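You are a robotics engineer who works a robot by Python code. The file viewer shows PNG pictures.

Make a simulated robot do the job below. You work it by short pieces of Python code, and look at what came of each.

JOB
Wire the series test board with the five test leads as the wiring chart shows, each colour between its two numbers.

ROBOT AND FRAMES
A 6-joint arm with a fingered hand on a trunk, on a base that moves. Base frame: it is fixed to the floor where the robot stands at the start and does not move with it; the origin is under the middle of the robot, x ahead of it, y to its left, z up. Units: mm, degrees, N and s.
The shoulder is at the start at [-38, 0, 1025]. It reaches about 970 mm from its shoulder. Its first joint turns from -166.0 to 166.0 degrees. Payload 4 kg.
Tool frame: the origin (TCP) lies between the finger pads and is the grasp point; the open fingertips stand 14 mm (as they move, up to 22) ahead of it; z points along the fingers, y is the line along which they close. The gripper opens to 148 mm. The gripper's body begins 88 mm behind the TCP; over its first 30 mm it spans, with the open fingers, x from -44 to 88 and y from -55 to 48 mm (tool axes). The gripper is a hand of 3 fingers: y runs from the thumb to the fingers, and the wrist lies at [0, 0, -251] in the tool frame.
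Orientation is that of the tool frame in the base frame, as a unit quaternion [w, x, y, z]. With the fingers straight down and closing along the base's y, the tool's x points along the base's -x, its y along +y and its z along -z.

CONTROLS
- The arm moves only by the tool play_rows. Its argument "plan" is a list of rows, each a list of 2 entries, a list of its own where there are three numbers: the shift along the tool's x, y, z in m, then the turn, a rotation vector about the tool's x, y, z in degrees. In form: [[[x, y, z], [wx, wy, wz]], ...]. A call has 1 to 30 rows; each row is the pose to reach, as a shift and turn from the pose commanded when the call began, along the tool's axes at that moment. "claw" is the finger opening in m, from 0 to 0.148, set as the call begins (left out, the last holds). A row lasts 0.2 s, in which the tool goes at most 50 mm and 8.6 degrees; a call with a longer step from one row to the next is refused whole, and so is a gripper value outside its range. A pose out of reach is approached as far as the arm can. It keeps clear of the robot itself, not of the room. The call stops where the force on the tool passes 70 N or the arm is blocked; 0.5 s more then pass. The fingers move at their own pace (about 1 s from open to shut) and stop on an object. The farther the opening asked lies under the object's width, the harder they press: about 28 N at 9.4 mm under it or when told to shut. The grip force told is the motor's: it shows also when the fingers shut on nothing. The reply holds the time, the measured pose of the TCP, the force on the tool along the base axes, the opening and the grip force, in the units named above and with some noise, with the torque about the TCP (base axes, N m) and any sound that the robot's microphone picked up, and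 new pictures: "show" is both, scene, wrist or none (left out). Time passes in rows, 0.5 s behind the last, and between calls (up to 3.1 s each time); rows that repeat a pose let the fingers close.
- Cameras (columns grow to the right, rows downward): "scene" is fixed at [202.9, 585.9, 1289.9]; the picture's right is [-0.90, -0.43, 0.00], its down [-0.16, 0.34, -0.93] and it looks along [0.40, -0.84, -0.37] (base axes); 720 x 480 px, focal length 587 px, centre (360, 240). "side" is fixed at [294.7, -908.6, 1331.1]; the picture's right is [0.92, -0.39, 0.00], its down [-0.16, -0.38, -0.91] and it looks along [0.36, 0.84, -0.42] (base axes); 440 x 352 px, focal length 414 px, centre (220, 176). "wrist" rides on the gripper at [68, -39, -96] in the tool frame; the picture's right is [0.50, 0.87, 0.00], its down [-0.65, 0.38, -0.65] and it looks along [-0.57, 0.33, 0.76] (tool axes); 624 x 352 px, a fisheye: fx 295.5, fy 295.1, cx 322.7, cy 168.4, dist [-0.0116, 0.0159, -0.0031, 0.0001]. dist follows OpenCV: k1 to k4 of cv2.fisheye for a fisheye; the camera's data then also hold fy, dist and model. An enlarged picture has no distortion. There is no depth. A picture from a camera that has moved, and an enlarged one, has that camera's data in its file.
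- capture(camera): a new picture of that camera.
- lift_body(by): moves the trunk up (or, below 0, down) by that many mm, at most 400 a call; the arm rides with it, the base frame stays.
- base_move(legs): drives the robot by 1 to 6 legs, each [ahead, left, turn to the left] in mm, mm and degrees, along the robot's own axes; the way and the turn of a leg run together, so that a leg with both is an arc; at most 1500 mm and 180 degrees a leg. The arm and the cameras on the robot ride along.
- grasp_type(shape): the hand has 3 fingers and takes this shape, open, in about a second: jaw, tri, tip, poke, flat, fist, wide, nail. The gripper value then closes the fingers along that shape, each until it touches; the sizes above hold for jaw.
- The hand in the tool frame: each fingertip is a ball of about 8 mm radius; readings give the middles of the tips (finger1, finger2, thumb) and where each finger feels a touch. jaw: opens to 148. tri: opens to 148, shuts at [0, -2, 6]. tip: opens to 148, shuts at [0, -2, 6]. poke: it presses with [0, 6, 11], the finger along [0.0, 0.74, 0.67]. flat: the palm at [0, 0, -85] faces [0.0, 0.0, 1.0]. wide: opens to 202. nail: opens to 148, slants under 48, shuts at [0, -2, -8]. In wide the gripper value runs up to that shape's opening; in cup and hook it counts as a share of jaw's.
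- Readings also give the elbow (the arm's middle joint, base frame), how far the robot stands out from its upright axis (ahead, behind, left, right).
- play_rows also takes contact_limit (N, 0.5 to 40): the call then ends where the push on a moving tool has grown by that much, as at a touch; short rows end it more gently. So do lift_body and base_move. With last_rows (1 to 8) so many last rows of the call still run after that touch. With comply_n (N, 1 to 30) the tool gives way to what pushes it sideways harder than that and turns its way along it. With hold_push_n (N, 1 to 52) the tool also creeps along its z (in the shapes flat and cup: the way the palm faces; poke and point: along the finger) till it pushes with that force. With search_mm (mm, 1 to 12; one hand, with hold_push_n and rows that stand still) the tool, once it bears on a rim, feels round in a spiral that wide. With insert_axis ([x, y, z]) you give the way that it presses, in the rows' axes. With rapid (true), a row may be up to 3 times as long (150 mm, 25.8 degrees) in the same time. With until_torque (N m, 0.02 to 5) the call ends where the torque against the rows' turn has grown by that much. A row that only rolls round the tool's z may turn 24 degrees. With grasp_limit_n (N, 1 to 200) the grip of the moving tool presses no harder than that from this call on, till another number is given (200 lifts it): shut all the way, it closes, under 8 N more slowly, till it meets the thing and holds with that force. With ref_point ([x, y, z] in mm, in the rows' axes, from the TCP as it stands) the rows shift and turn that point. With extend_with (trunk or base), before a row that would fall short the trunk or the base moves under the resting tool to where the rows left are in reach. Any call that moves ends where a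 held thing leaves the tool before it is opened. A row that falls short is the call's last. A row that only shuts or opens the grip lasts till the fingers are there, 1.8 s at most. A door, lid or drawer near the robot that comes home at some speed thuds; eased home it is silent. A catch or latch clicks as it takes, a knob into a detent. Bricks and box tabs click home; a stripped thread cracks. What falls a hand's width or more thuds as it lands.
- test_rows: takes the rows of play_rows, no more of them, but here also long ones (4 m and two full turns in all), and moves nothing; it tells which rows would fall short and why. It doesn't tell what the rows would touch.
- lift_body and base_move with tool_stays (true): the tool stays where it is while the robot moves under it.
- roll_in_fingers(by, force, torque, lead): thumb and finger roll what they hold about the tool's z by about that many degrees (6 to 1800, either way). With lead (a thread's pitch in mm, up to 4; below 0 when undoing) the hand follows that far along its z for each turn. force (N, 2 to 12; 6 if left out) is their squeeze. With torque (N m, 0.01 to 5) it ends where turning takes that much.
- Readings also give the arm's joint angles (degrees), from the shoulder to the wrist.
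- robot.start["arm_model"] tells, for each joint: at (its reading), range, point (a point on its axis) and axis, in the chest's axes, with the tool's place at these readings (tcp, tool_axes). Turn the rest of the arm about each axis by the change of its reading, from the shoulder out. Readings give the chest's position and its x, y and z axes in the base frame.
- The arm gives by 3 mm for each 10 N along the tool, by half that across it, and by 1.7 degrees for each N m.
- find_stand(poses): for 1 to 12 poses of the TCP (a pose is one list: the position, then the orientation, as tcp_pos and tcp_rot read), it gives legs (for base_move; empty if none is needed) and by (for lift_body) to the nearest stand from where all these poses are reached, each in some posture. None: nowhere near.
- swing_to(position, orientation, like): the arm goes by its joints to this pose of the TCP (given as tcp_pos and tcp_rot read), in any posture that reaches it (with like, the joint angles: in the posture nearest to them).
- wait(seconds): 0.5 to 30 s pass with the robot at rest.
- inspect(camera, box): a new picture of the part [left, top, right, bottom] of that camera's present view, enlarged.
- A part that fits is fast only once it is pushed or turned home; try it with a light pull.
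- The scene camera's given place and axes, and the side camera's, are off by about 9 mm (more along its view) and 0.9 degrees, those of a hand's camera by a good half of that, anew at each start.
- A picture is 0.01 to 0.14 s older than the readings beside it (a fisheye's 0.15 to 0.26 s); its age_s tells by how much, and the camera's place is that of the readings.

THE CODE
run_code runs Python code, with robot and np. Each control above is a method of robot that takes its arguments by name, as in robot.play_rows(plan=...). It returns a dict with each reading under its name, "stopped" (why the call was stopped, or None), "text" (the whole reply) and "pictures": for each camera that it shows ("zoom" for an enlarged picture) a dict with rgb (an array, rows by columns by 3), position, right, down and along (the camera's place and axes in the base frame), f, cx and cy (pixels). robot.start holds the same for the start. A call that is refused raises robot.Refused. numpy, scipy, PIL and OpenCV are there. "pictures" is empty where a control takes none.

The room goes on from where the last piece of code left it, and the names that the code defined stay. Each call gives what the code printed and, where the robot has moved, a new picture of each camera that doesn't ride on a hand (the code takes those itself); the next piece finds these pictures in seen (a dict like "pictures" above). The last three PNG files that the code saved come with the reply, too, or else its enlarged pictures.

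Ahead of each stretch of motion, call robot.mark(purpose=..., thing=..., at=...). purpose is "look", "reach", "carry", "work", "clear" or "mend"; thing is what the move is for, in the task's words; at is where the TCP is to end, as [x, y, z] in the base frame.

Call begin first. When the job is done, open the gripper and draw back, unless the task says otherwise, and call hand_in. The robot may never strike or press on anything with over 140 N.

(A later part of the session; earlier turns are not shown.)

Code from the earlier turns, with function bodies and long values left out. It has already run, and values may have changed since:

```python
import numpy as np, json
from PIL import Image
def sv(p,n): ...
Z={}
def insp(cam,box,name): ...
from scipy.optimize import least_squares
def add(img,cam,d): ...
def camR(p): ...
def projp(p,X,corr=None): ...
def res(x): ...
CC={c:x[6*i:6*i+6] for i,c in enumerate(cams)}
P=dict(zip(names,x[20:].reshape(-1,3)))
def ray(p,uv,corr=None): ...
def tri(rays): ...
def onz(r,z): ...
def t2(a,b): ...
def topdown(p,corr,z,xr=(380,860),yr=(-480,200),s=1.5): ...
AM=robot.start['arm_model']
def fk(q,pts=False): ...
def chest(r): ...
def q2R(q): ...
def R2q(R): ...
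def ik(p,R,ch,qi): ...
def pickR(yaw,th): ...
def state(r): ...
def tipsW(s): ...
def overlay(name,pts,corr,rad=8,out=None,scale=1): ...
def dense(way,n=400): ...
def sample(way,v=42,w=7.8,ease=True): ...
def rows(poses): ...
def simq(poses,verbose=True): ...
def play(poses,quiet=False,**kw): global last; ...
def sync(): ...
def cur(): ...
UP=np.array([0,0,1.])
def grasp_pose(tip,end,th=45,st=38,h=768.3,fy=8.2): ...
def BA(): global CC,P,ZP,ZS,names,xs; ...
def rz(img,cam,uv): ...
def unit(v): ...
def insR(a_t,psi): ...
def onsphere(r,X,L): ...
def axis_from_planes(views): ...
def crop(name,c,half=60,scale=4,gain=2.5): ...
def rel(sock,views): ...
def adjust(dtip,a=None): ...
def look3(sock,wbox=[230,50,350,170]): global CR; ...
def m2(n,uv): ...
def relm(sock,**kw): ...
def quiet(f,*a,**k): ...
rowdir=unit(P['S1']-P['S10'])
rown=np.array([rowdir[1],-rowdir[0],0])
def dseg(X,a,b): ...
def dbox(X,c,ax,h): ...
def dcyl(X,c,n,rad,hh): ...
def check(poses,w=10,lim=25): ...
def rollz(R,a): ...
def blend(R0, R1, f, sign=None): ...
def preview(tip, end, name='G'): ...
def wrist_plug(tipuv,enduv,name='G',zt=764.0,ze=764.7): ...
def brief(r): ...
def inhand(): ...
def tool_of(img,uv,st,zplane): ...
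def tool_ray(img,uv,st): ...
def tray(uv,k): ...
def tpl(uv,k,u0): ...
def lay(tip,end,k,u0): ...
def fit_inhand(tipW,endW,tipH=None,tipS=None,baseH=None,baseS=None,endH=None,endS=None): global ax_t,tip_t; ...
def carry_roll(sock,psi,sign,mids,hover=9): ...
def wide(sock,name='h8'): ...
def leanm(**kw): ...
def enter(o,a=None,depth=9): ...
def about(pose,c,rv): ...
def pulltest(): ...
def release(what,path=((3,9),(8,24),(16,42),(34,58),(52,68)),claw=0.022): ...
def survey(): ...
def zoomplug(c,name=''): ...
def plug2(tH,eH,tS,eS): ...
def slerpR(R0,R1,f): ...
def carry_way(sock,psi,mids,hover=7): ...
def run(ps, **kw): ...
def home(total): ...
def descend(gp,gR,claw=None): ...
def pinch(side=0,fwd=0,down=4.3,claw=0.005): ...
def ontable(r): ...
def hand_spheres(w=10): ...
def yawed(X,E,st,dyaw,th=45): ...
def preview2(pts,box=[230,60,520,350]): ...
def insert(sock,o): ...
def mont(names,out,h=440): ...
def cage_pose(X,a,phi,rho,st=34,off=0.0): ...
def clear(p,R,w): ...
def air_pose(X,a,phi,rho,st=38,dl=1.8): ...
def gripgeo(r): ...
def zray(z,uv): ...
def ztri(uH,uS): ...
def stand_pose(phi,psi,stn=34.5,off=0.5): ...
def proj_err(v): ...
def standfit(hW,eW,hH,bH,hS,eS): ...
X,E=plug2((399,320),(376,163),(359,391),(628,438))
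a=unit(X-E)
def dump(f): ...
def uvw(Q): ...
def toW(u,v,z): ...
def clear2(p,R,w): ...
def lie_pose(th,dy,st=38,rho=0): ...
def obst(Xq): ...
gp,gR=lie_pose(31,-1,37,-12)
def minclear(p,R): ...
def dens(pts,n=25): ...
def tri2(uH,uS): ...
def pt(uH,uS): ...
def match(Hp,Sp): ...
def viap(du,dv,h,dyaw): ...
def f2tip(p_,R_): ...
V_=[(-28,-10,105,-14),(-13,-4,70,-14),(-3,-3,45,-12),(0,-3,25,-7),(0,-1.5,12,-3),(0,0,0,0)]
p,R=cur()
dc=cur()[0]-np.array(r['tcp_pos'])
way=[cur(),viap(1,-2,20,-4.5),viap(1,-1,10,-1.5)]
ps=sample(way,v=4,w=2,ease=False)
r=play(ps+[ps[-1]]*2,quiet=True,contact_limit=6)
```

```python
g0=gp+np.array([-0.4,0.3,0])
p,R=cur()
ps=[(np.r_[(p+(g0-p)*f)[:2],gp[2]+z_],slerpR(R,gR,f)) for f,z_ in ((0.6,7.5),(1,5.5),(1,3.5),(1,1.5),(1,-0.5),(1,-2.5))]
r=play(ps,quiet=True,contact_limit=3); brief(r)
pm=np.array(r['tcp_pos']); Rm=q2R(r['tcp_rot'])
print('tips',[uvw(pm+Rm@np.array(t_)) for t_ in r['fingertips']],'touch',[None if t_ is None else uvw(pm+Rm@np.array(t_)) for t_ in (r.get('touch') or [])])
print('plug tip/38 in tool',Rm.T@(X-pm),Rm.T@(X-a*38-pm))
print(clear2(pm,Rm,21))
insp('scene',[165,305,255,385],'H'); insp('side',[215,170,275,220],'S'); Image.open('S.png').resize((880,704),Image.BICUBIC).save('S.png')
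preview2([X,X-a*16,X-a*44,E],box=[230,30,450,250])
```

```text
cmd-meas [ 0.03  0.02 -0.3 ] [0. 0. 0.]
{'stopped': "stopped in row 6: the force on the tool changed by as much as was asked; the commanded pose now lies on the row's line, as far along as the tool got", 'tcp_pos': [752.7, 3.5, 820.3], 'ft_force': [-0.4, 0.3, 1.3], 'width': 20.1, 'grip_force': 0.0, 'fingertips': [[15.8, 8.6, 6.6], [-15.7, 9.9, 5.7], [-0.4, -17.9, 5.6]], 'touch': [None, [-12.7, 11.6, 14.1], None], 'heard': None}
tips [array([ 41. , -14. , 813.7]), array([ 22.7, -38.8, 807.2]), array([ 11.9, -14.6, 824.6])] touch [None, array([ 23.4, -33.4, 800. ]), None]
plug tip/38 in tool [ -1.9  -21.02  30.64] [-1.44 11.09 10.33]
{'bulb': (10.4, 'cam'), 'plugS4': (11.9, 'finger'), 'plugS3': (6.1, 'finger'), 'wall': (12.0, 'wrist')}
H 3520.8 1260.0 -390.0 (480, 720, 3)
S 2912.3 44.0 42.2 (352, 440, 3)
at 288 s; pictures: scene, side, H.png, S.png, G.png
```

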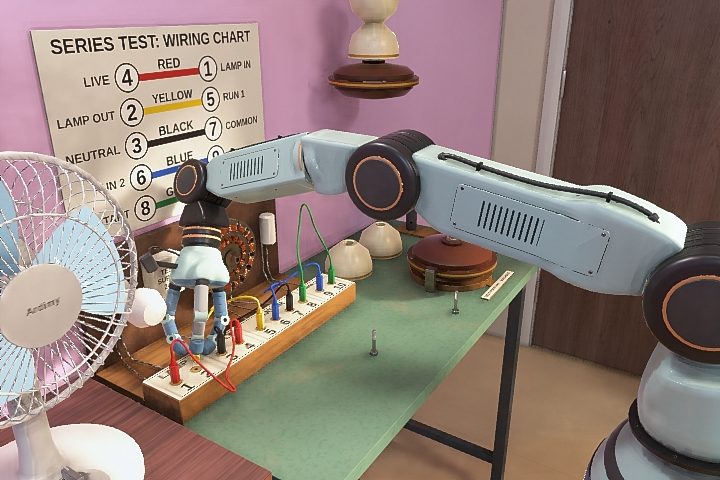

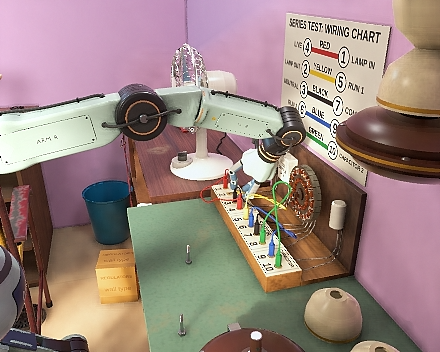

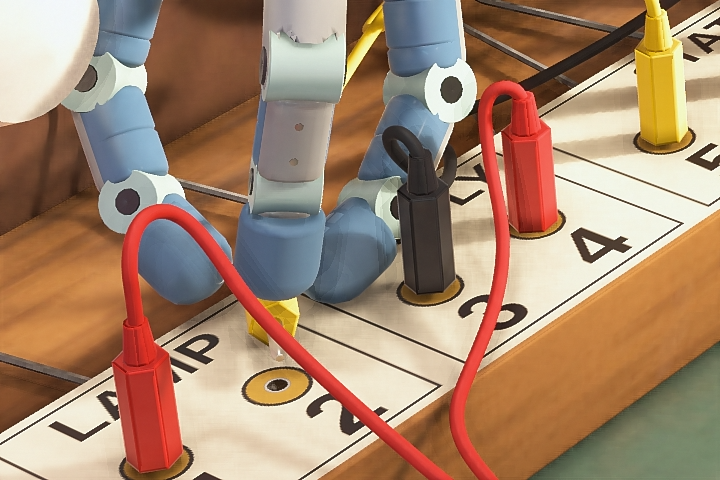

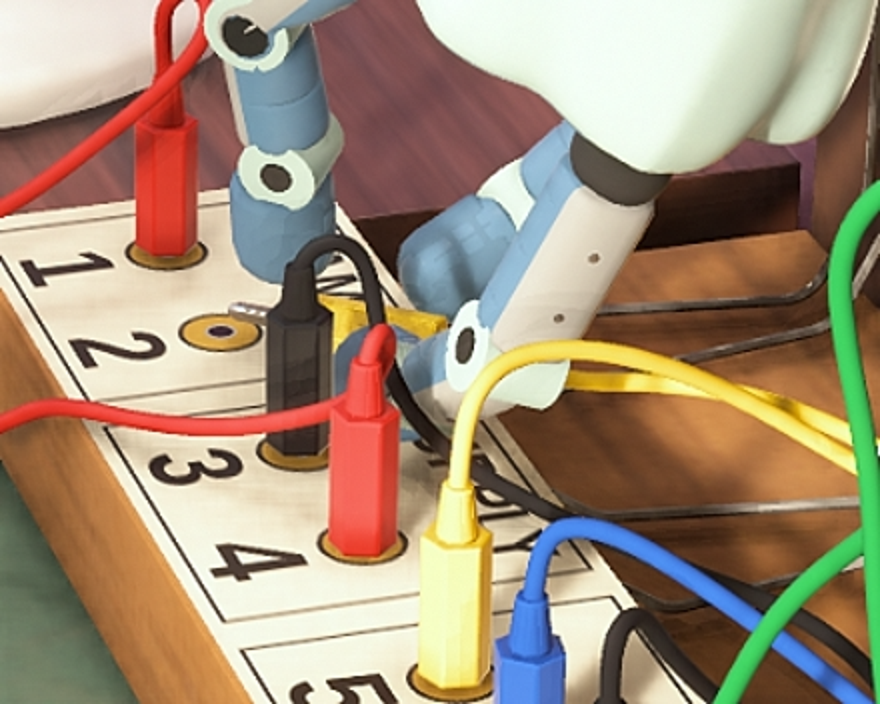

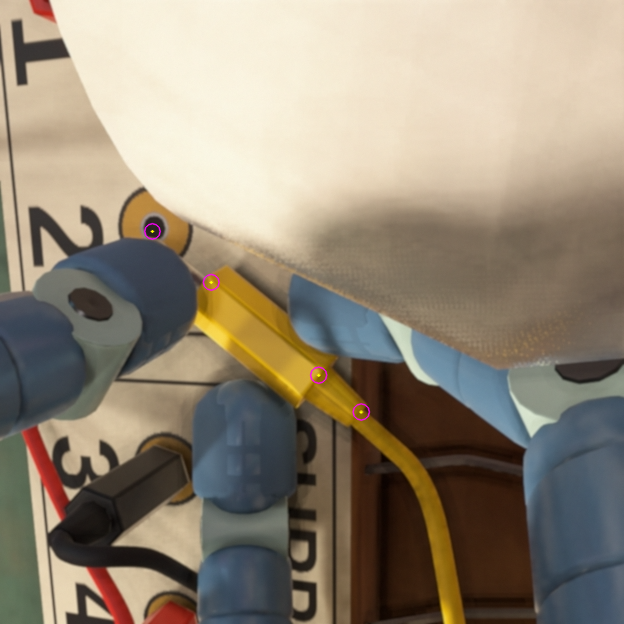

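```python
p,R=cur()
lat=unit(np.r_[R[:2,0],0])
q0=p-lat*1.0
r=play([(q0-UP*2.5,R),(q0-UP*5.0,R),(q0-UP*5.0,R),(q0-UP*5.0,R)],quiet=True,claw=0.005,grasp_limit_n=200); brief(r)
insp('scene',[165,305,255,385],'H'); insp('side',[215,170,275,220],'S'); Image.open('S.png').resize((880,704),Image.BICUBIC).save('S.png')
preview2([X,X-a*16,X-a*44,E],box=[230,30,450,250])
```

```text
cmd-meas [-0.19  0.63 -2.4 ] [-0.1  -0.08  0.1 ]
{'stopped': None, 'tcp_pos': [752.2, 2.2, 817.4], 'ft_force': [-0.5, 0.5, 4.5], 'width': 8.3, 'grip_force': 10.0, 'fingertips': [[11.1, 3.2, 4.8], [-9.9, 3.3, 4.6], [0.0, -10.0, 6.0]], 'touch': [[6.0, 5.5, 6.2], [-3.9, 4.4, 8.2], [-0.7, -9.8, 13.8]], 'heard': None}
H 3520.8 1260.0 -390.0 (480, 720, 3)
S 2912.3 44.0 42.2 (352, 440, 3)
at 289 s; pictures: scene, side, H.png, S.png, G.png
```

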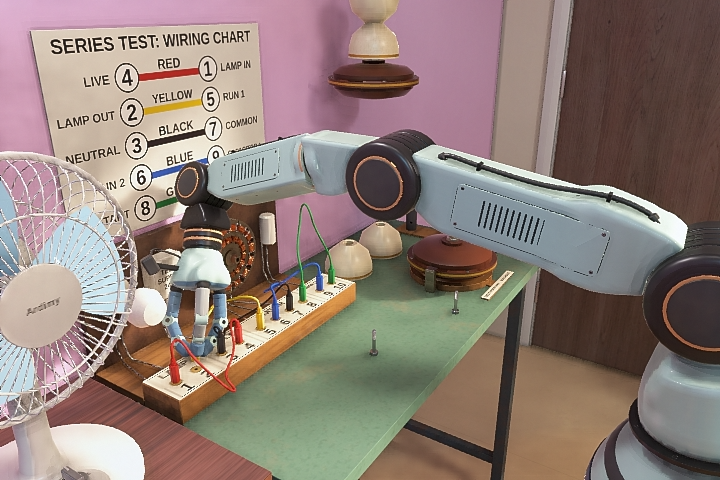

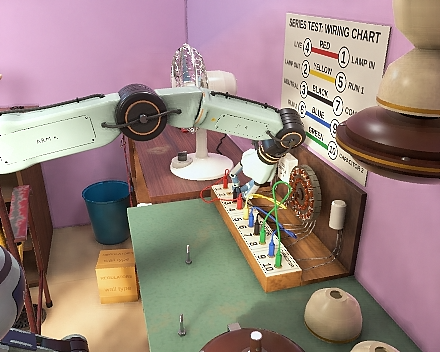

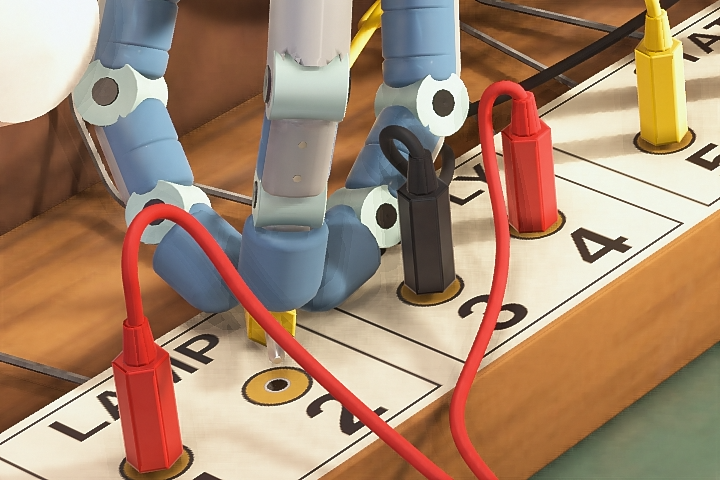

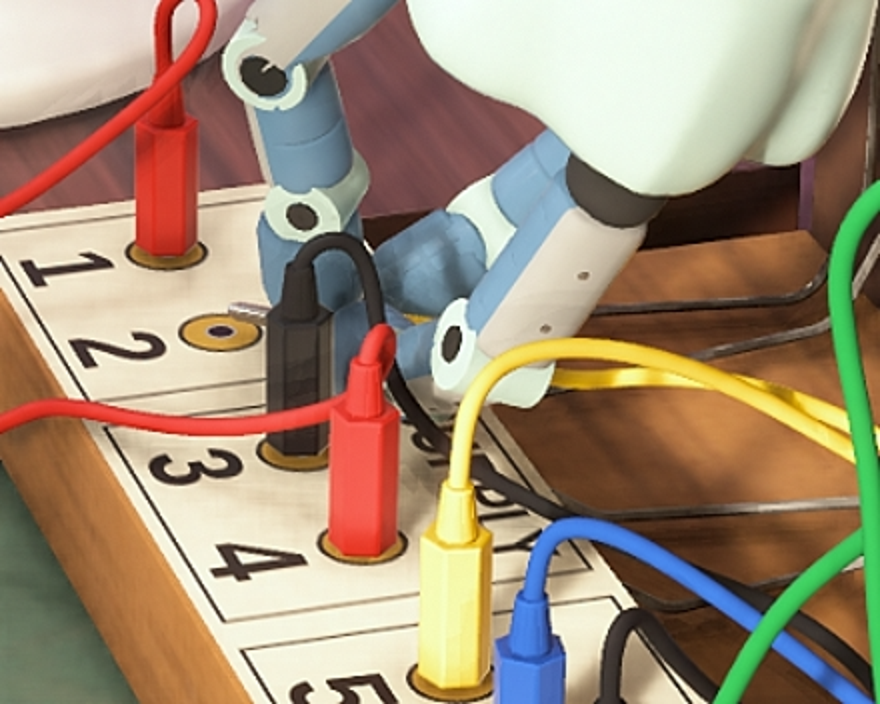

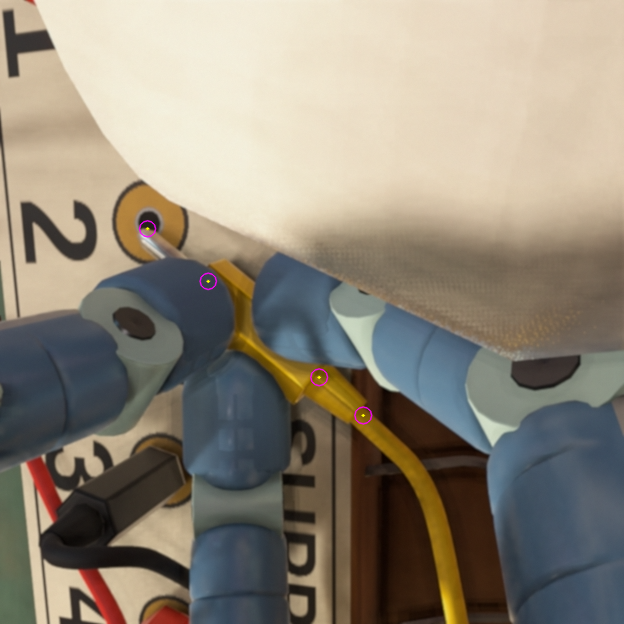

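```python
p,R=cur()
fw=-rown*2.0+rowdir*1.0
r=play([(p,R),(p+UP*3,R),(p+UP*7+fw*0.5,R),(p+UP*12+fw,R),(p+UP*12+fw,R)],quiet=True,claw=0.0,grasp_limit_n=18); brief(r)
inhand()
```

```text
cmd-meas [ 0.15  0.47 -0.8 ] [ 0.   -0.03  0.1 ]
{'stopped': None, 'tcp_pos': [750.0, 3.6, 827.8], 'ft_force': [-0.4, -1.1, -0.5], 'width': 6.9, 'grip_force': 13.0, 'fingertips': [[9.8, 2.6, 4.7], [-8.2, 3.6, 4.4], [0.2, -7.9, 4.9]], 'touch': [[6.0, 5.1, 10.5], [-3.6, 4.9, 10.3], [-0.3, -7.6, 13.4]], 'heard': None}
at 290 s; pictures: scene, side, W.png, H.png, S.png
```

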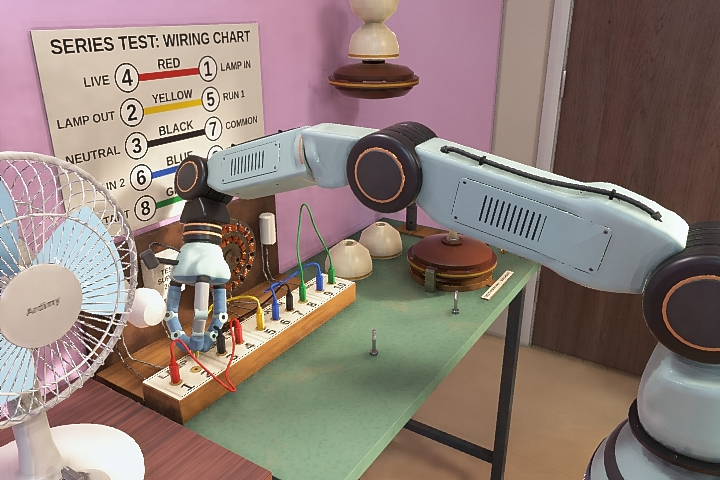

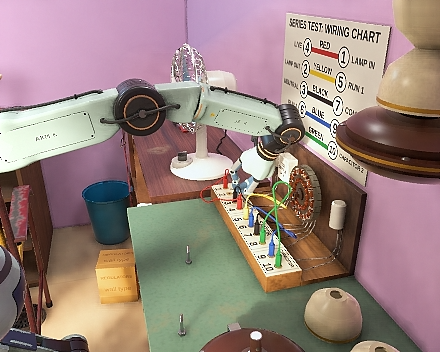

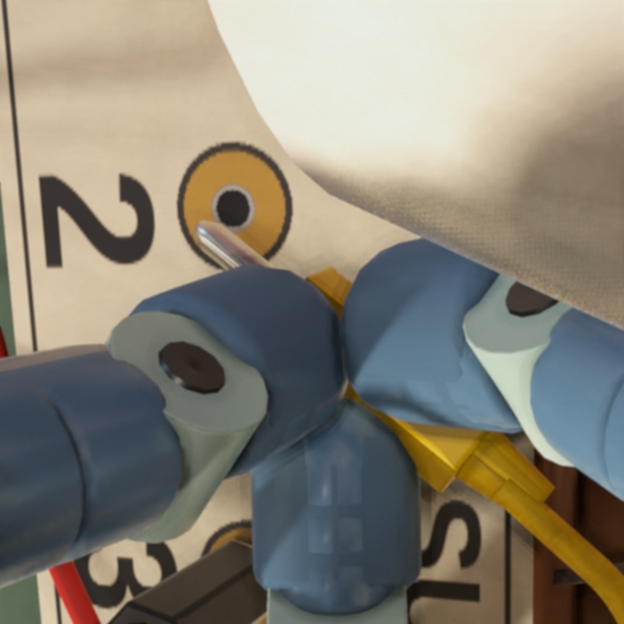

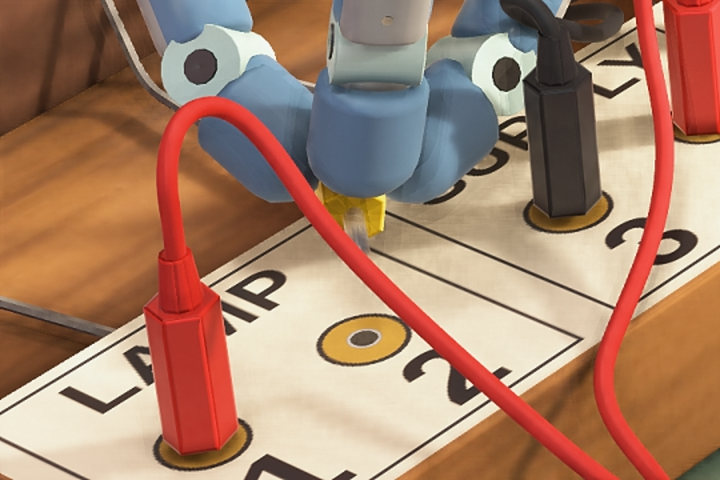

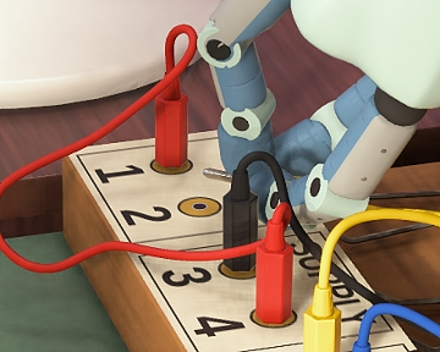

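```python
r=robot.wait(seconds=1.5); last=r; brief(r)
inhand()
```

```text
{'stopped': None, 'tcp_pos': [749.4, 3.3, 827.0], 'ft_force': [0.7, -0.1, -1.4], 'width': 6.9, 'grip_force': 12.9, 'fingertips': [[9.8, 2.6, 4.7], [-8.2, 3.6, 4.4], [0.2, -7.9, 4.9]], 'touch': [[5.9, 5.2, 10.2], [-4.8, 5.3, 10.2], [0.2, -7.7, 13.8]], 'heard': None}
at 292 s; pictures: scene, side, W.png, H.png, S.png
```

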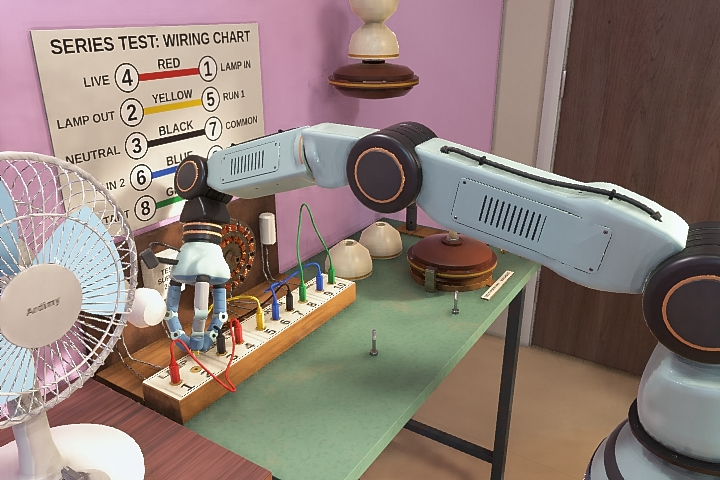

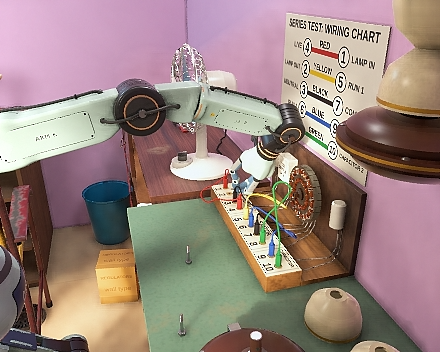

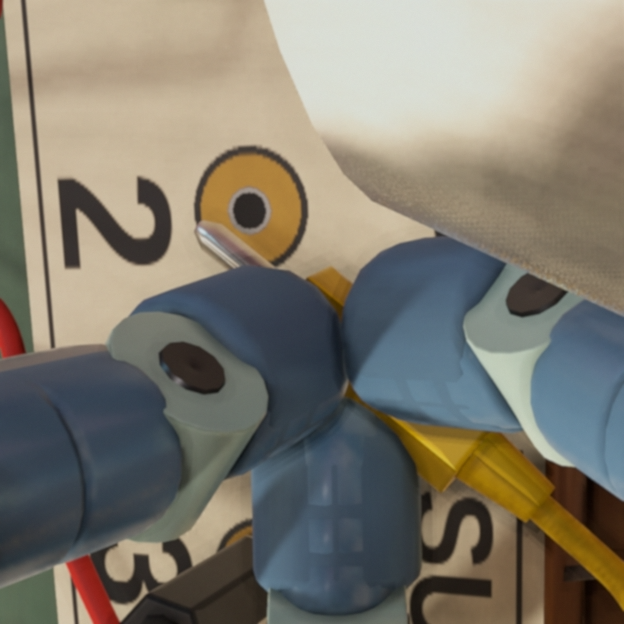

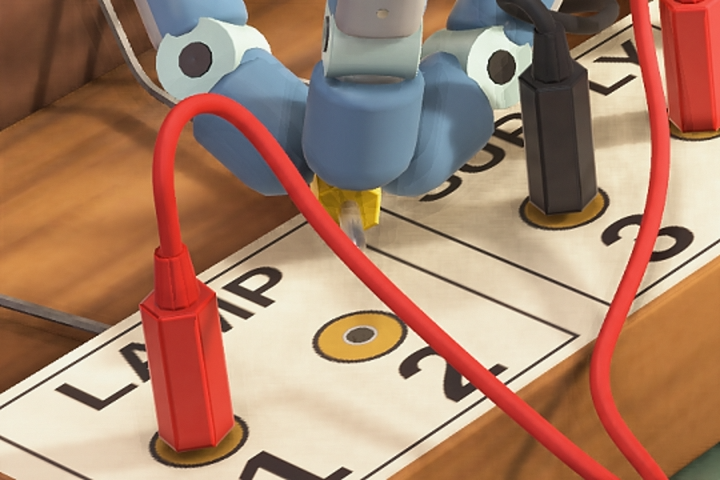

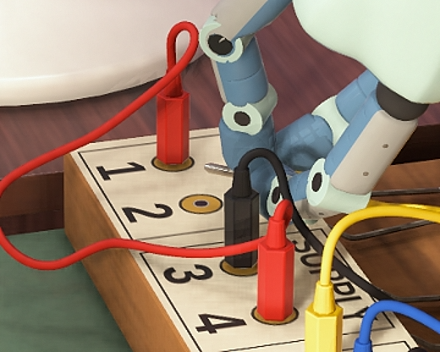

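```python
pm=np.array(last['tcp_pos']); Rm=q2R(last['tcp_rot'])
def f_(v):
    T_=v[:3]; ax=unit(np.array([v[3],-np.sin(v[4]),np.cos(v[4])])); Hh=v[5:8]; dw=v[8:11]
    Wd=lambda q_: pm+Rm@q_
    r_=list((projp(Z['W'],Wd(T_),CC['wrist'])-np.array([202,226]))/2)+list((projp(Z['W'],Wd(T_-ax*54),CC['wrist'])-np.array([541,505]))/3)
    r_+=list((projp(Z['H'],Wd(T_)+dw,CC['scene'])-np.array([361,246]))/3)+list((projp(Z['S'],Wd(T_)+dw,CC['side'])-np.array([205,168]))/1)
    r_+=list((projp(Z['W'],Hh,CC['wrist'])-np.array([250,210]))/2)+list((projp(Z['H'],Hh+dw,CC['scene'])-np.array([360,334]))/1.5)+list((projp(Z['S'],Hh+dw,CC['side'])-np.array([201,204]))/1)
    r_+=list(dw/2)+[(Hh[2]-800)/0.5]
    k=(T_-np.array([0.6,5.2,10.2]))@ax; r_+=[((T_-ax*k)[0]-0.6)/0.5]
    return np.array(r_)
so=least_squares(f_,np.r_[0,-22,30,0,0.95,P['S2'],0,0,0]); v=so.x
tip_t=v[:3]; ax_t=unit(np.array([v[3],-np.sin(v[4]),np.cos(v[4])])); print(tip_t,ax_t,np.degrees(v[4]),'hole',v[5:8],'dw',v[8:],np.sqrt(np.mean(so.fun**2)))
gripgeo(last)
for psi in (10,20,28,35,45):
    R1=insR(ax_t,psi); p1=P['S2']+UP*6.5-R1@tip_t
    print(psi,clear(p1-UP*12,R1,6)[0],clear(p1-UP*22.5,R1,6)[0])
```

```text
[  0.81 -21.11  25.73] [ 0.01 -0.89  0.45] 63.09247022600134 hole [729.43  30.52 799.88] dw [-0.19  0.72 -0.78] 0.5256556183129476
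tip lat 9.2 up 8.0 station 30.6
tip lat -8.7 up 7.8 station 31.8
tip lat -0.4 up 12.6 station 21.2
touch lat 5.3 up 1.9 station 30.4
touch lat -5.4 up 1.9 station 30.6
touch lat -0.5 up 4.6 station 17.4
10 {'strip': -4.7, 'plugS1': 13.9, 'plugS3': 10.6} {'table': 18.2, 'strip': -13.9, 'plugS1': 13.3, 'plugS3': 8.4}
20 {'strip': -4.9, 'plugS1': 15.7, 'plugS3': 4.9} {'table': 18.2, 'strip': -13.9, 'plugS1': 15.5, 'plugS3': 1.2}
28 {'strip': -5.7, 'plugS1': 17.3, 'plugS3': 1.7} {'table': 18.2, 'strip': -15.4, 'plugS4': 21.5, 'plugS1': 17.1, 'plugS3': -4.6}
35 {'strip': -6.4, 'plugS4': 24.0, 'plugS1': 18.7, 'plugS3': 0.8} {'table': 18.2, 'strip': -15.4, 'plugS4': 18.2, 'plugS1': 18.5, 'plugS3': -7.3}
45 {'strip': -9.5, 'plugS4': 21.2, 'plugS1': 20.6, 'plugS3': 3.1} {'table': 18.2, 'strip': -16.9, 'plugS4': 13.5, 'plugS1': 20.5, 'plugS3': -3.4}
at 292 s; pictures: none, as the robot has not moved
```

```python
phi_h=np.degrees(np.arctan2(-ax_t[1],ax_t[2]))
Rp=pickR(170,90-phi_h-1.0)
ahp=np.array([np.cos(np.radians(170)),np.sin(np.radians(170)),0])
tipP=np.array([470,-54,767.0]); pp=tipP-Rp@tip_t
print(pp,Rp@ax_t)
p,R=cur()
q4=viap(-38,-8,105,-12)
way=[(p,R),viap(0,-2,25,-6),viap(-3,-3,45,-12),viap(-13,-4,70,-14),q4,(np.array([640,-22,925.]),slerpR(q4[1],Rp,0.45)),(np.array([540,-52,860.]),slerpR(q4[1],Rp,0.92)),(pp+UP*22+np.array([2,0,0]),Rp),(pp+UP*8,Rp)]
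psA=sample(way[:5],v=11,w=3,ease=False); psB=sample(way[4:],v=24,w=5,ease=False)
ps=psA+psB; print(len(psA),len(psB))
check(ps,8,40)
HS=hand_spheres(8); print([round(minclear(*q_)[0]) for q_ in ps])
print([round(np.linalg.norm(ps[i+1][0]-ps[i][0])) for i in range(len(ps)-1)])
```

```text
[499.63 -60.05 780.92] [-0.98  0.18 -0.02]
11 14
Traceback (most recent call last):
  File "code42", line 35, in check
    q,e=ik(p,R,ch,q); Q.append(np.r_[q[idx],e]); pts=ch[0]+fk(q,True)[2]@ch[1].T
        ~~^^^^^^^^^^
  File "code9", line 25, in ik
    s=least_squares(f,np.array(qi,float)[idx],method='lm'); q=np.zeros(7); q[idx]=s.x
  File "code9", line 23, in f
    q=np.zeros(7); q[idx]=v; a,B=fk(q)
                                 ~~^^^
  File "code9", line 9, in fk
    Ri=Ro.from_rotvec(AX[i]/np.linalg.norm(AX[i])*np.radians(q[i]-q0[i])).as_matrix()
                                                                  ~~^^^
IndexError: index 3 is out of bounds for axis 0 with size 3
at 292 s; pictures: none, as the robot has not moved
```

```python
print(type(AM),AM.keys() if isinstance(AM,dict) else len(AM))
J=AM['joints'] if isinstance(AM,dict) and 'joints' in AM else None
print(J if J is not None else AM)
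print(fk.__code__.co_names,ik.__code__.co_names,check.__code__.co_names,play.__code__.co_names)
```

```text
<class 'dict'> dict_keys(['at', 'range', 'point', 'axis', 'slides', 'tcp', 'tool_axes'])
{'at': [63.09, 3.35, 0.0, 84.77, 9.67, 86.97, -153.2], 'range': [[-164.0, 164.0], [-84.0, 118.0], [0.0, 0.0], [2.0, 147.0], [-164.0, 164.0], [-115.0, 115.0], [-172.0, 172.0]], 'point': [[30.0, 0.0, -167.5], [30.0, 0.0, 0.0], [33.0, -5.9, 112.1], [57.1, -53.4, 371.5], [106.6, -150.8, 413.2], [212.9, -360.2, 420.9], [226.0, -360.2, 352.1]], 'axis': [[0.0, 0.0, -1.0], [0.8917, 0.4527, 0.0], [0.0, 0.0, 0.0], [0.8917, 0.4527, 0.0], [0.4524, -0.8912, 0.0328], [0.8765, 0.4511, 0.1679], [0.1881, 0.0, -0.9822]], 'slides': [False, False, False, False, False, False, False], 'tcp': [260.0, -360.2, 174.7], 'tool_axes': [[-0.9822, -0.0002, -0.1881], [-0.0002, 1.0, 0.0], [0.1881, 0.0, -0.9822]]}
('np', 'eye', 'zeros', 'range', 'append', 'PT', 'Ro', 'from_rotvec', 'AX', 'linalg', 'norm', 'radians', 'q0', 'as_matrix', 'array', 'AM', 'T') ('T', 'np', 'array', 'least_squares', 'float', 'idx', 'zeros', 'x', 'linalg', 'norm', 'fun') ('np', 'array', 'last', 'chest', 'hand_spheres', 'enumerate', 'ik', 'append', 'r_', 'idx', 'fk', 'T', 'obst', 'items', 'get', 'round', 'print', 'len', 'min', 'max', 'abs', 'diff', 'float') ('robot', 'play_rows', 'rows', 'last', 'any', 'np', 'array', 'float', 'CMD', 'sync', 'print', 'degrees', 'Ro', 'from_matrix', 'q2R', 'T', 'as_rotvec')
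at 292 s; pictures: none, as the robot has not moved
```

```python
q0=np.array(AM['at'],float)
check([(np.array(last['tcp_pos']),q2R(last['tcp_rot']))],8,-50); print([l for l in last['text'].split('\n') if 'joint angles' in l])
check(ps,8,40)
HS=hand_spheres(8); print([round(minclear(*q_)[0]) for q_ in ps])
print([round(np.linalg.norm(ps[i+1][0]-ps[i][0])) for i in range(len(ps)-1)])
```

```text
n 1 qmin [ 5. 61. 36. 29. 90. 33.  0.] qmax [ 5. 61. 36. 29. 90. 33.  0.] step  
 qend [ 5.2 60.9 36.1 29.4 90.4 33.3  0. ]
{}
['joint angles: [5.2, 60.6, 0.0, 36.5, 29.4, 90.0, 33.1]']
n 25 qmin [ 2. 28. 39.  4. 60.  5.  0.] qmax [  7.  59. 103.  33.  88.  41.   0.] step [1. 3. 4. 3. 4. 3. 0.] 
 qend [  2.3  31.1 103.4   4.4  60.4   4.7   0. ]
{'strip': (12.8, 'finger', 0), 'back': (38.5, 'wrist', 0), 'bulb': (10.0, 'finger', 0), 'stator': (32.3, 'wrist', 0), 'plugS4': (11.3, 'finger', 0), 'plugS3': (6.6, 'finger', 0), 'wall': (19.0, 'wrist', 0), 'box': (25.3, 'palm', 0)}
[10, 10, 11, 11, 12, 13, 17, 22, 29, 37, 46, 57, 66, 76, 88, 97, 99, 102, 106, 113, 106, 90, 74, 62, 54]
[8, 8, 9, 11, 11, 11, 11, 11, 11, 11, 15, 16, 17, 18, 19, 20, 22, 23, 23, 23, 23, 23, 23, 23]
at 292 s; pictures: none, as the robot has not moved
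```

```python
kk=min(range(len(ps)),key=lambda i:abs(ps[i][0][0]-650)); print(kk,ps[kk][0])
robot.mark(purpose='mend',thing='yellow plug: take it out to the open table for a proper grip',at=[float(v) for v in pp.round()])
run(ps[:kk+1])
insp('scene',[130,200,370,410],'H'); insp('side',[180,130,320,260],'S'); Image.open('S.png').resize((880,704),Image.BICUBIC).save('S.png')
```

```text
14 [652.07 -18.32 924.99]
cmd-meas [ 0.97 -0.22 -1.91] [ 0.09 -0.07 -0.23]
{'stopped': None, 'tcp_pos': [651.1, -18.1, 926.9], 'ft_force': [0.7, 0.1, 0.1], 'width': 4.5, 'grip_force': 12.9, 'fingertips': [[9.8, 2.6, 4.7], [-7.5, 3.6, 5.0], [-0.4, -6.8, 4.9]], 'touch': [[5.7, 4.9, 11.1], [-3.7, 4.6, 10.9], [0.1, -5.8, 12.4]], 'heard': None}
H 1341.2 611.4 91.4 (480, 720, 3)
S 1120.1 138.8 124.6 (352, 440, 3)
at 295 s; pictures: scene, side, H.png, S.png
```

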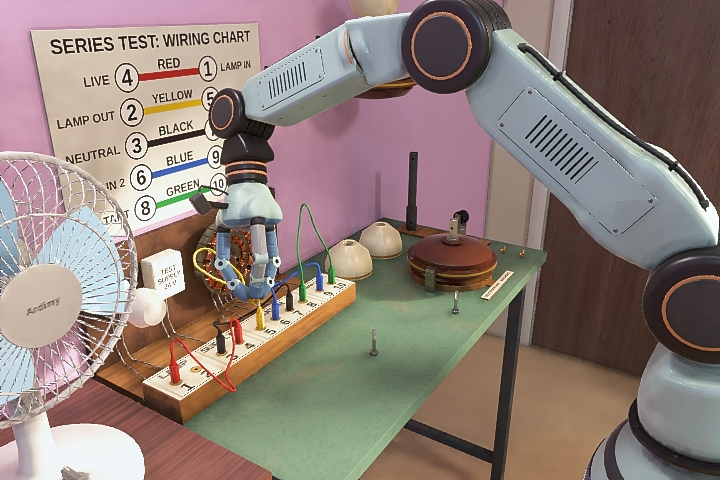

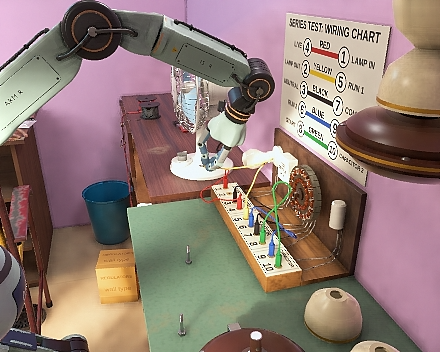

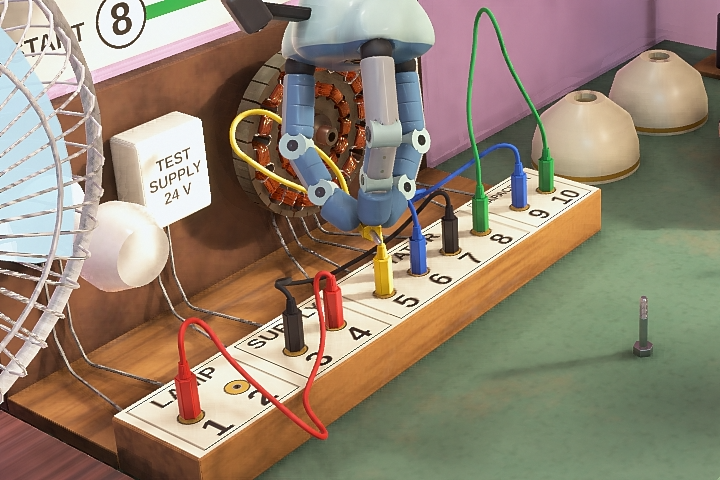

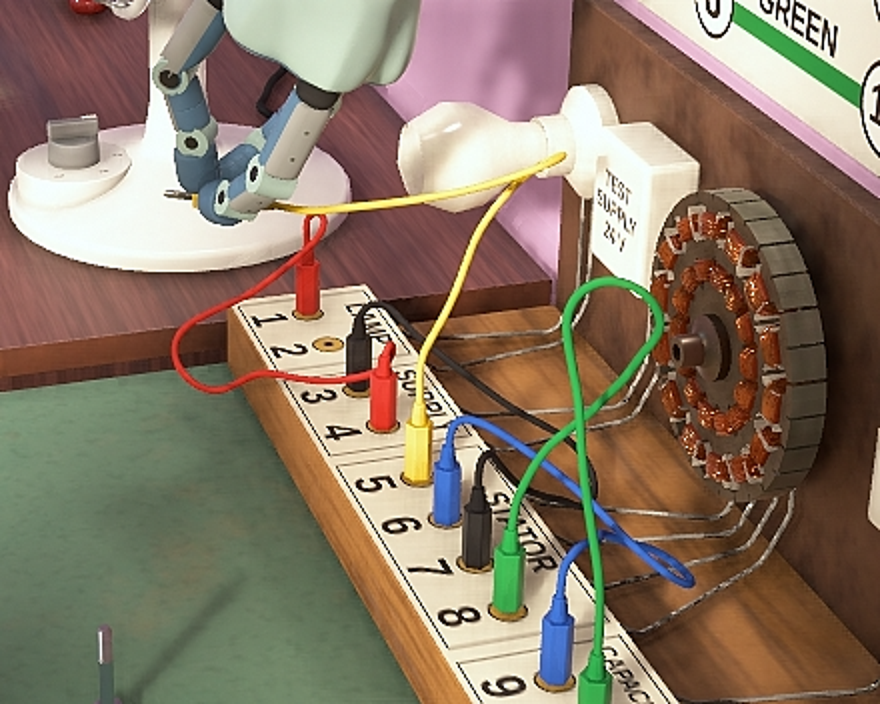

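```python
rest=ps[kk+1:-1]+[(pp+UP*16+np.array([1,0,0]),Rp),(pp+UP*8,Rp),(pp+UP*5,Rp)]
print([q_[0] for q_ in rest[-5:]])
run(rest)
inhand()
```

```text
[array([515.39, -57.68, 831.55]), array([504.25, -59.81, 811.48]), array([500.63, -60.05, 796.92]), array([499.63, -60.05, 788.92]), array([499.63, -60.05, 785.92])]
cmd-meas [ 1.13  0.95 -0.88] [-0.22 -0.23 -0.38]
{'stopped': None, 'tcp_pos': [498.5, -61.0, 786.8], 'ft_force': [0.8, 0.0, 0.0], 'width': 3.9, 'grip_force': 12.0, 'fingertips': [[9.8, 2.6, 4.7], [-7.5, 3.6, 5.0], [-0.4, -6.8, 4.9]], 'touch': [[6.5, 5.1, 11.3], [-4.2, 5.3, 11.0], [-0.1, -5.8, 11.2]], 'heard': None}
at 298 s; pictures: scene, side, W.png, H.png, S.png
```

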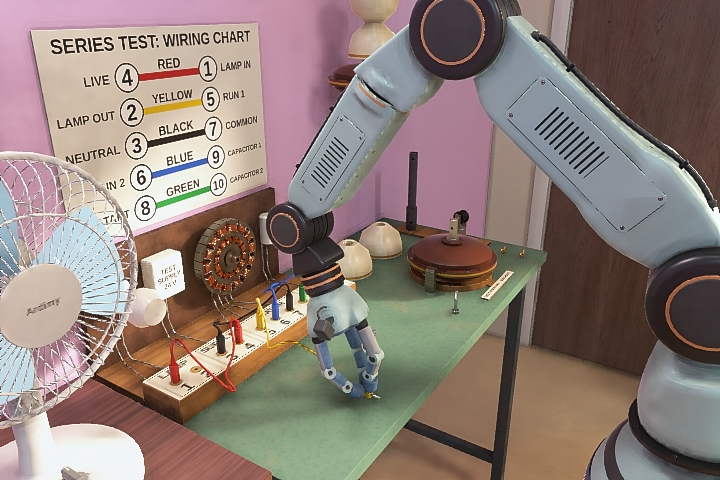

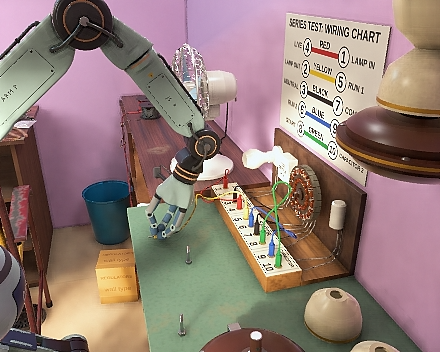

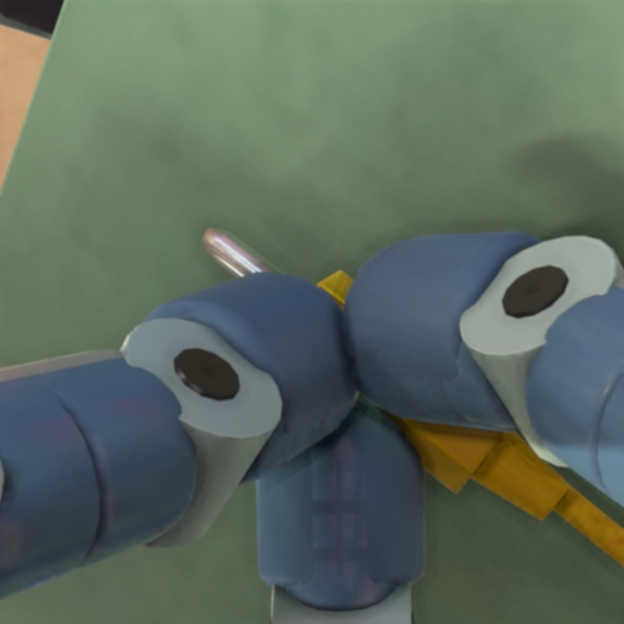

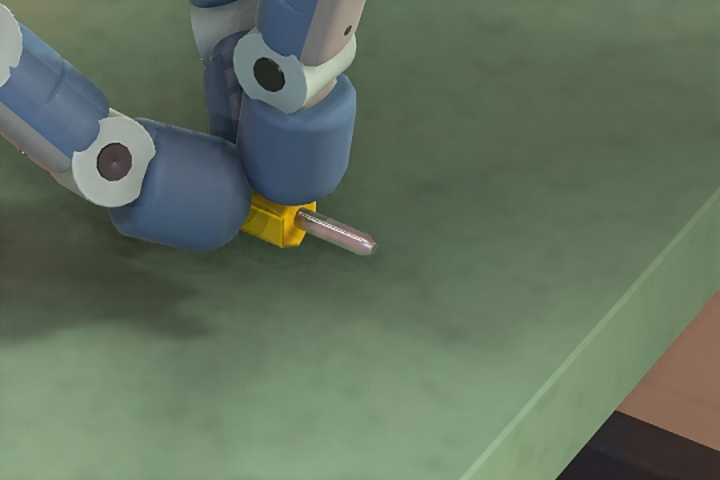

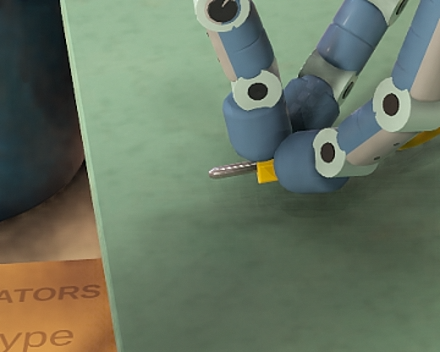

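```python
p,R=cur()
r=play([(p-UP*z_,R) for z_ in (2.5,5,7,9,11)],quiet=True,contact_limit=2.5); brief(r)
p,R=cur()
r=play([(p,R),(p+UP*0.8,R),(p+UP*1.2,R)],quiet=True,claw=0.023,grasp_limit_n=200); brief(r)
inhand()
```

```text
cmd-meas [-0.01 -0.02 -0.2 ] [0. 0. 0.]
{'stopped': "stopped in row 5: the force on the tool changed by as much as was asked; the commanded pose now lies on the row's line, as far along as the tool got", 'tcp_pos': [500.2, -61.6, 777.9], 'ft_force': [-0.2, 0.2, 0.8], 'width': 4.2, 'grip_force': 15.1, 'fingertips': [[10.7, 1.6, 5.4], [-7.7, 2.5, 5.3], [-0.4, -6.8, 4.9]], 'touch': [[6.2, 4.1, 10.8], [-3.8, 5.3, 10.8], [0.9, -4.8, 10.4]], 'heard': None}
cmd-meas [ 0.99  0.18 -0.7 ] [0. 0. 0.]
{'stopped': None, 'tcp_pos': [499.2, -61.8, 779.6], 'ft_force': [1.3, 0.7, 0.6], 'width': 23.0, 'grip_force': 0.0, 'fingertips': [[16.5, 10.0, 5.8], [-16.9, 9.7, 6.0], [-0.5, -19.2, 6.1]], 'touch': None, 'heard': None}
at 301 s; pictures: scene, side, W.png, H.png, S.png
```

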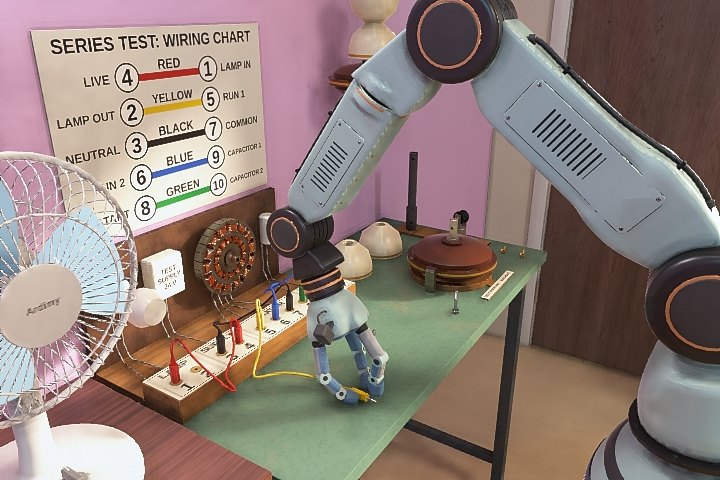

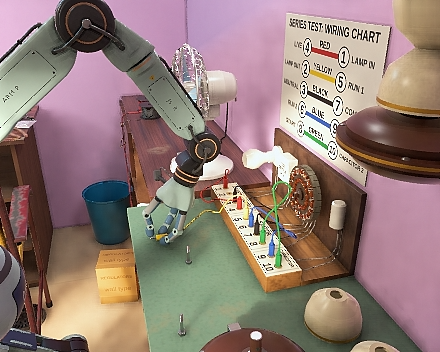

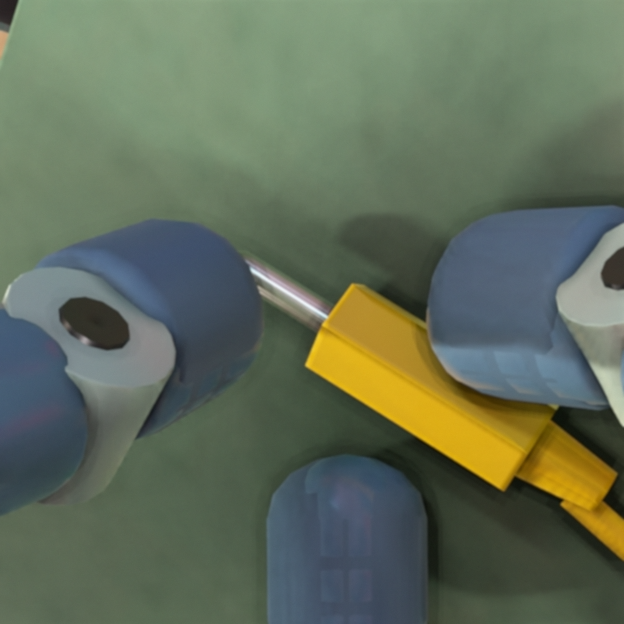

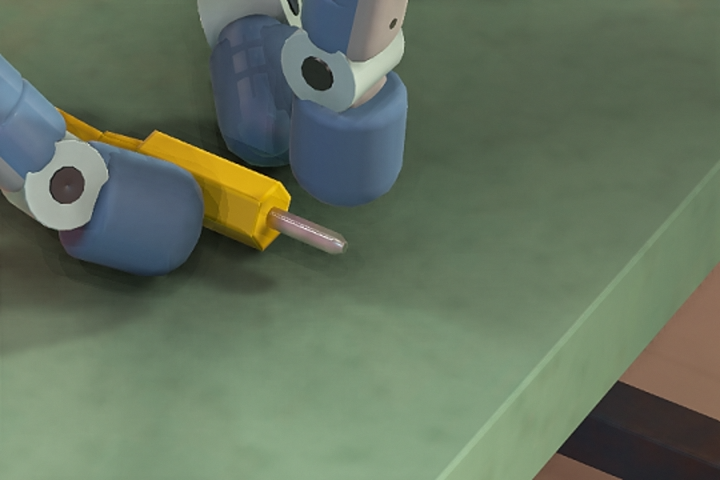

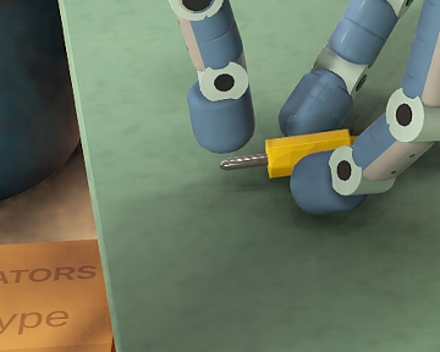

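```python
import inspect as _i
print(cur())
zoomplug(np.array([492,-57,764.]))
```

```text
(array([500.19, -61.62, 778.9 ]), array([[ 0.17,  0.89, -0.43],
       [ 0.99, -0.15,  0.08],
       [ 0.  , -0.44, -0.9 ]]))
at 301 s; pictures: H.png, S.png
```

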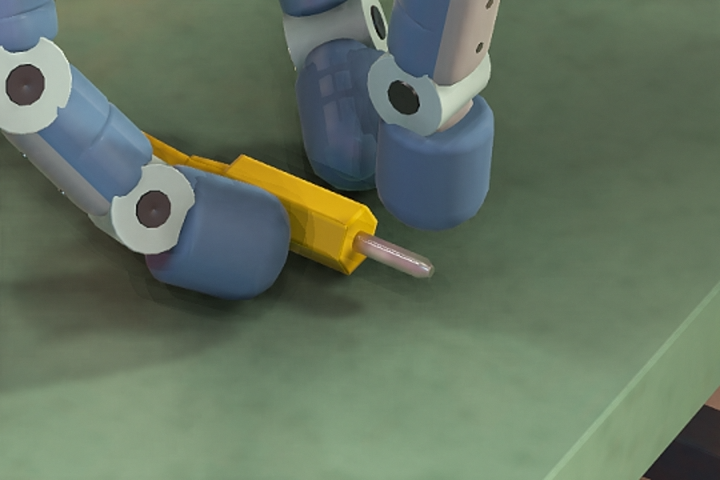

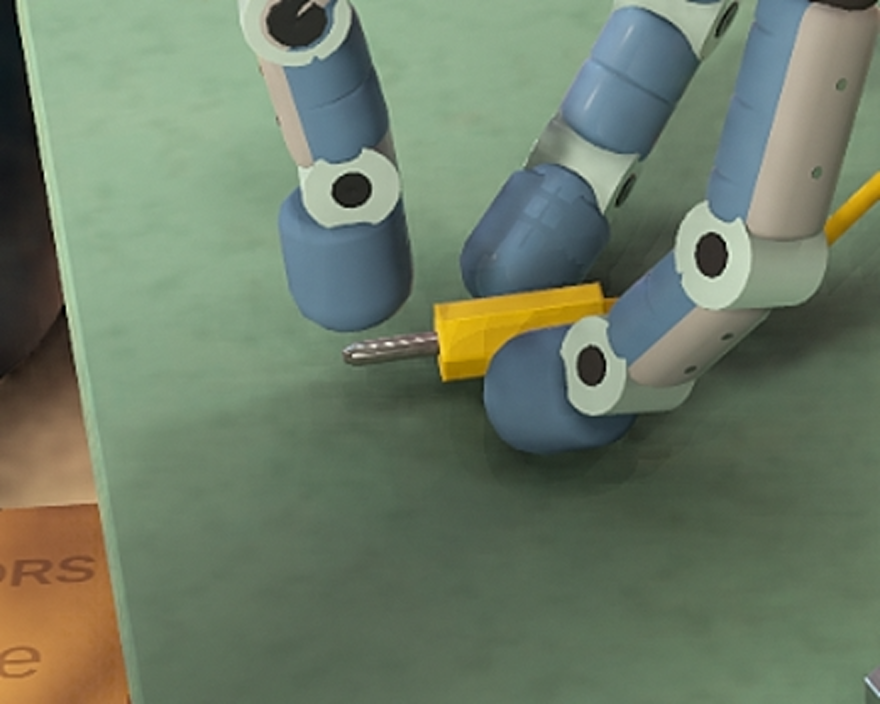

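```python
X,e1=tri([rz('H','scene',(435,271)),rz('S','side',np.array((343,356))/2)])
B,e2=tri([rz('H','scene',(357,241)),rz('S','side',np.array((440,343))/2)])
print(X,e1,B,e2,np.linalg.norm(X-B))
def onz(ray,z):
    o,d=ray; return o+d*(z-o[2])/d[2]
print(rz('H','scene',(188,160)))
Eh=onz(rz('H','scene',(188,160)),X[2]); print(Eh,np.linalg.norm(X-Eh),np.degrees(np.arctan2(*(X-Eh)[[1,0]])),np.degrees(np.arctan2(*(X-B)[[1,0]])))
print(last['fingertips'],last['width'])
s=state(last); print([s['p']+s['R']@t for t in s['tips']])
quiet(insp,'wrist',[200,20,460,280],'G')
```

```text
[475.94 -53.67 764.89] [0.4, 0.4] [492.23 -55.77 764.7 ] [0.2, 0.2] 16.434081736556706
(array([ 196.65,  592.52, 1294.39]), array([ 0.37, -0.72, -0.58]))
[530.79 -64.2  764.89] 55.86034006334548 169.13428760806815 172.68487717322762
[[16.5, 10.0, 5.8], [-16.9, 9.7, 6.0], [-0.5, -19.2, 6.1]] 23.0
[array([508.31, -46.58, 770.06]), array([502.38, -79.45, 769.9 ]), array([479.47, -58.97, 782.54])]
at 301 s; pictures: G.png
```

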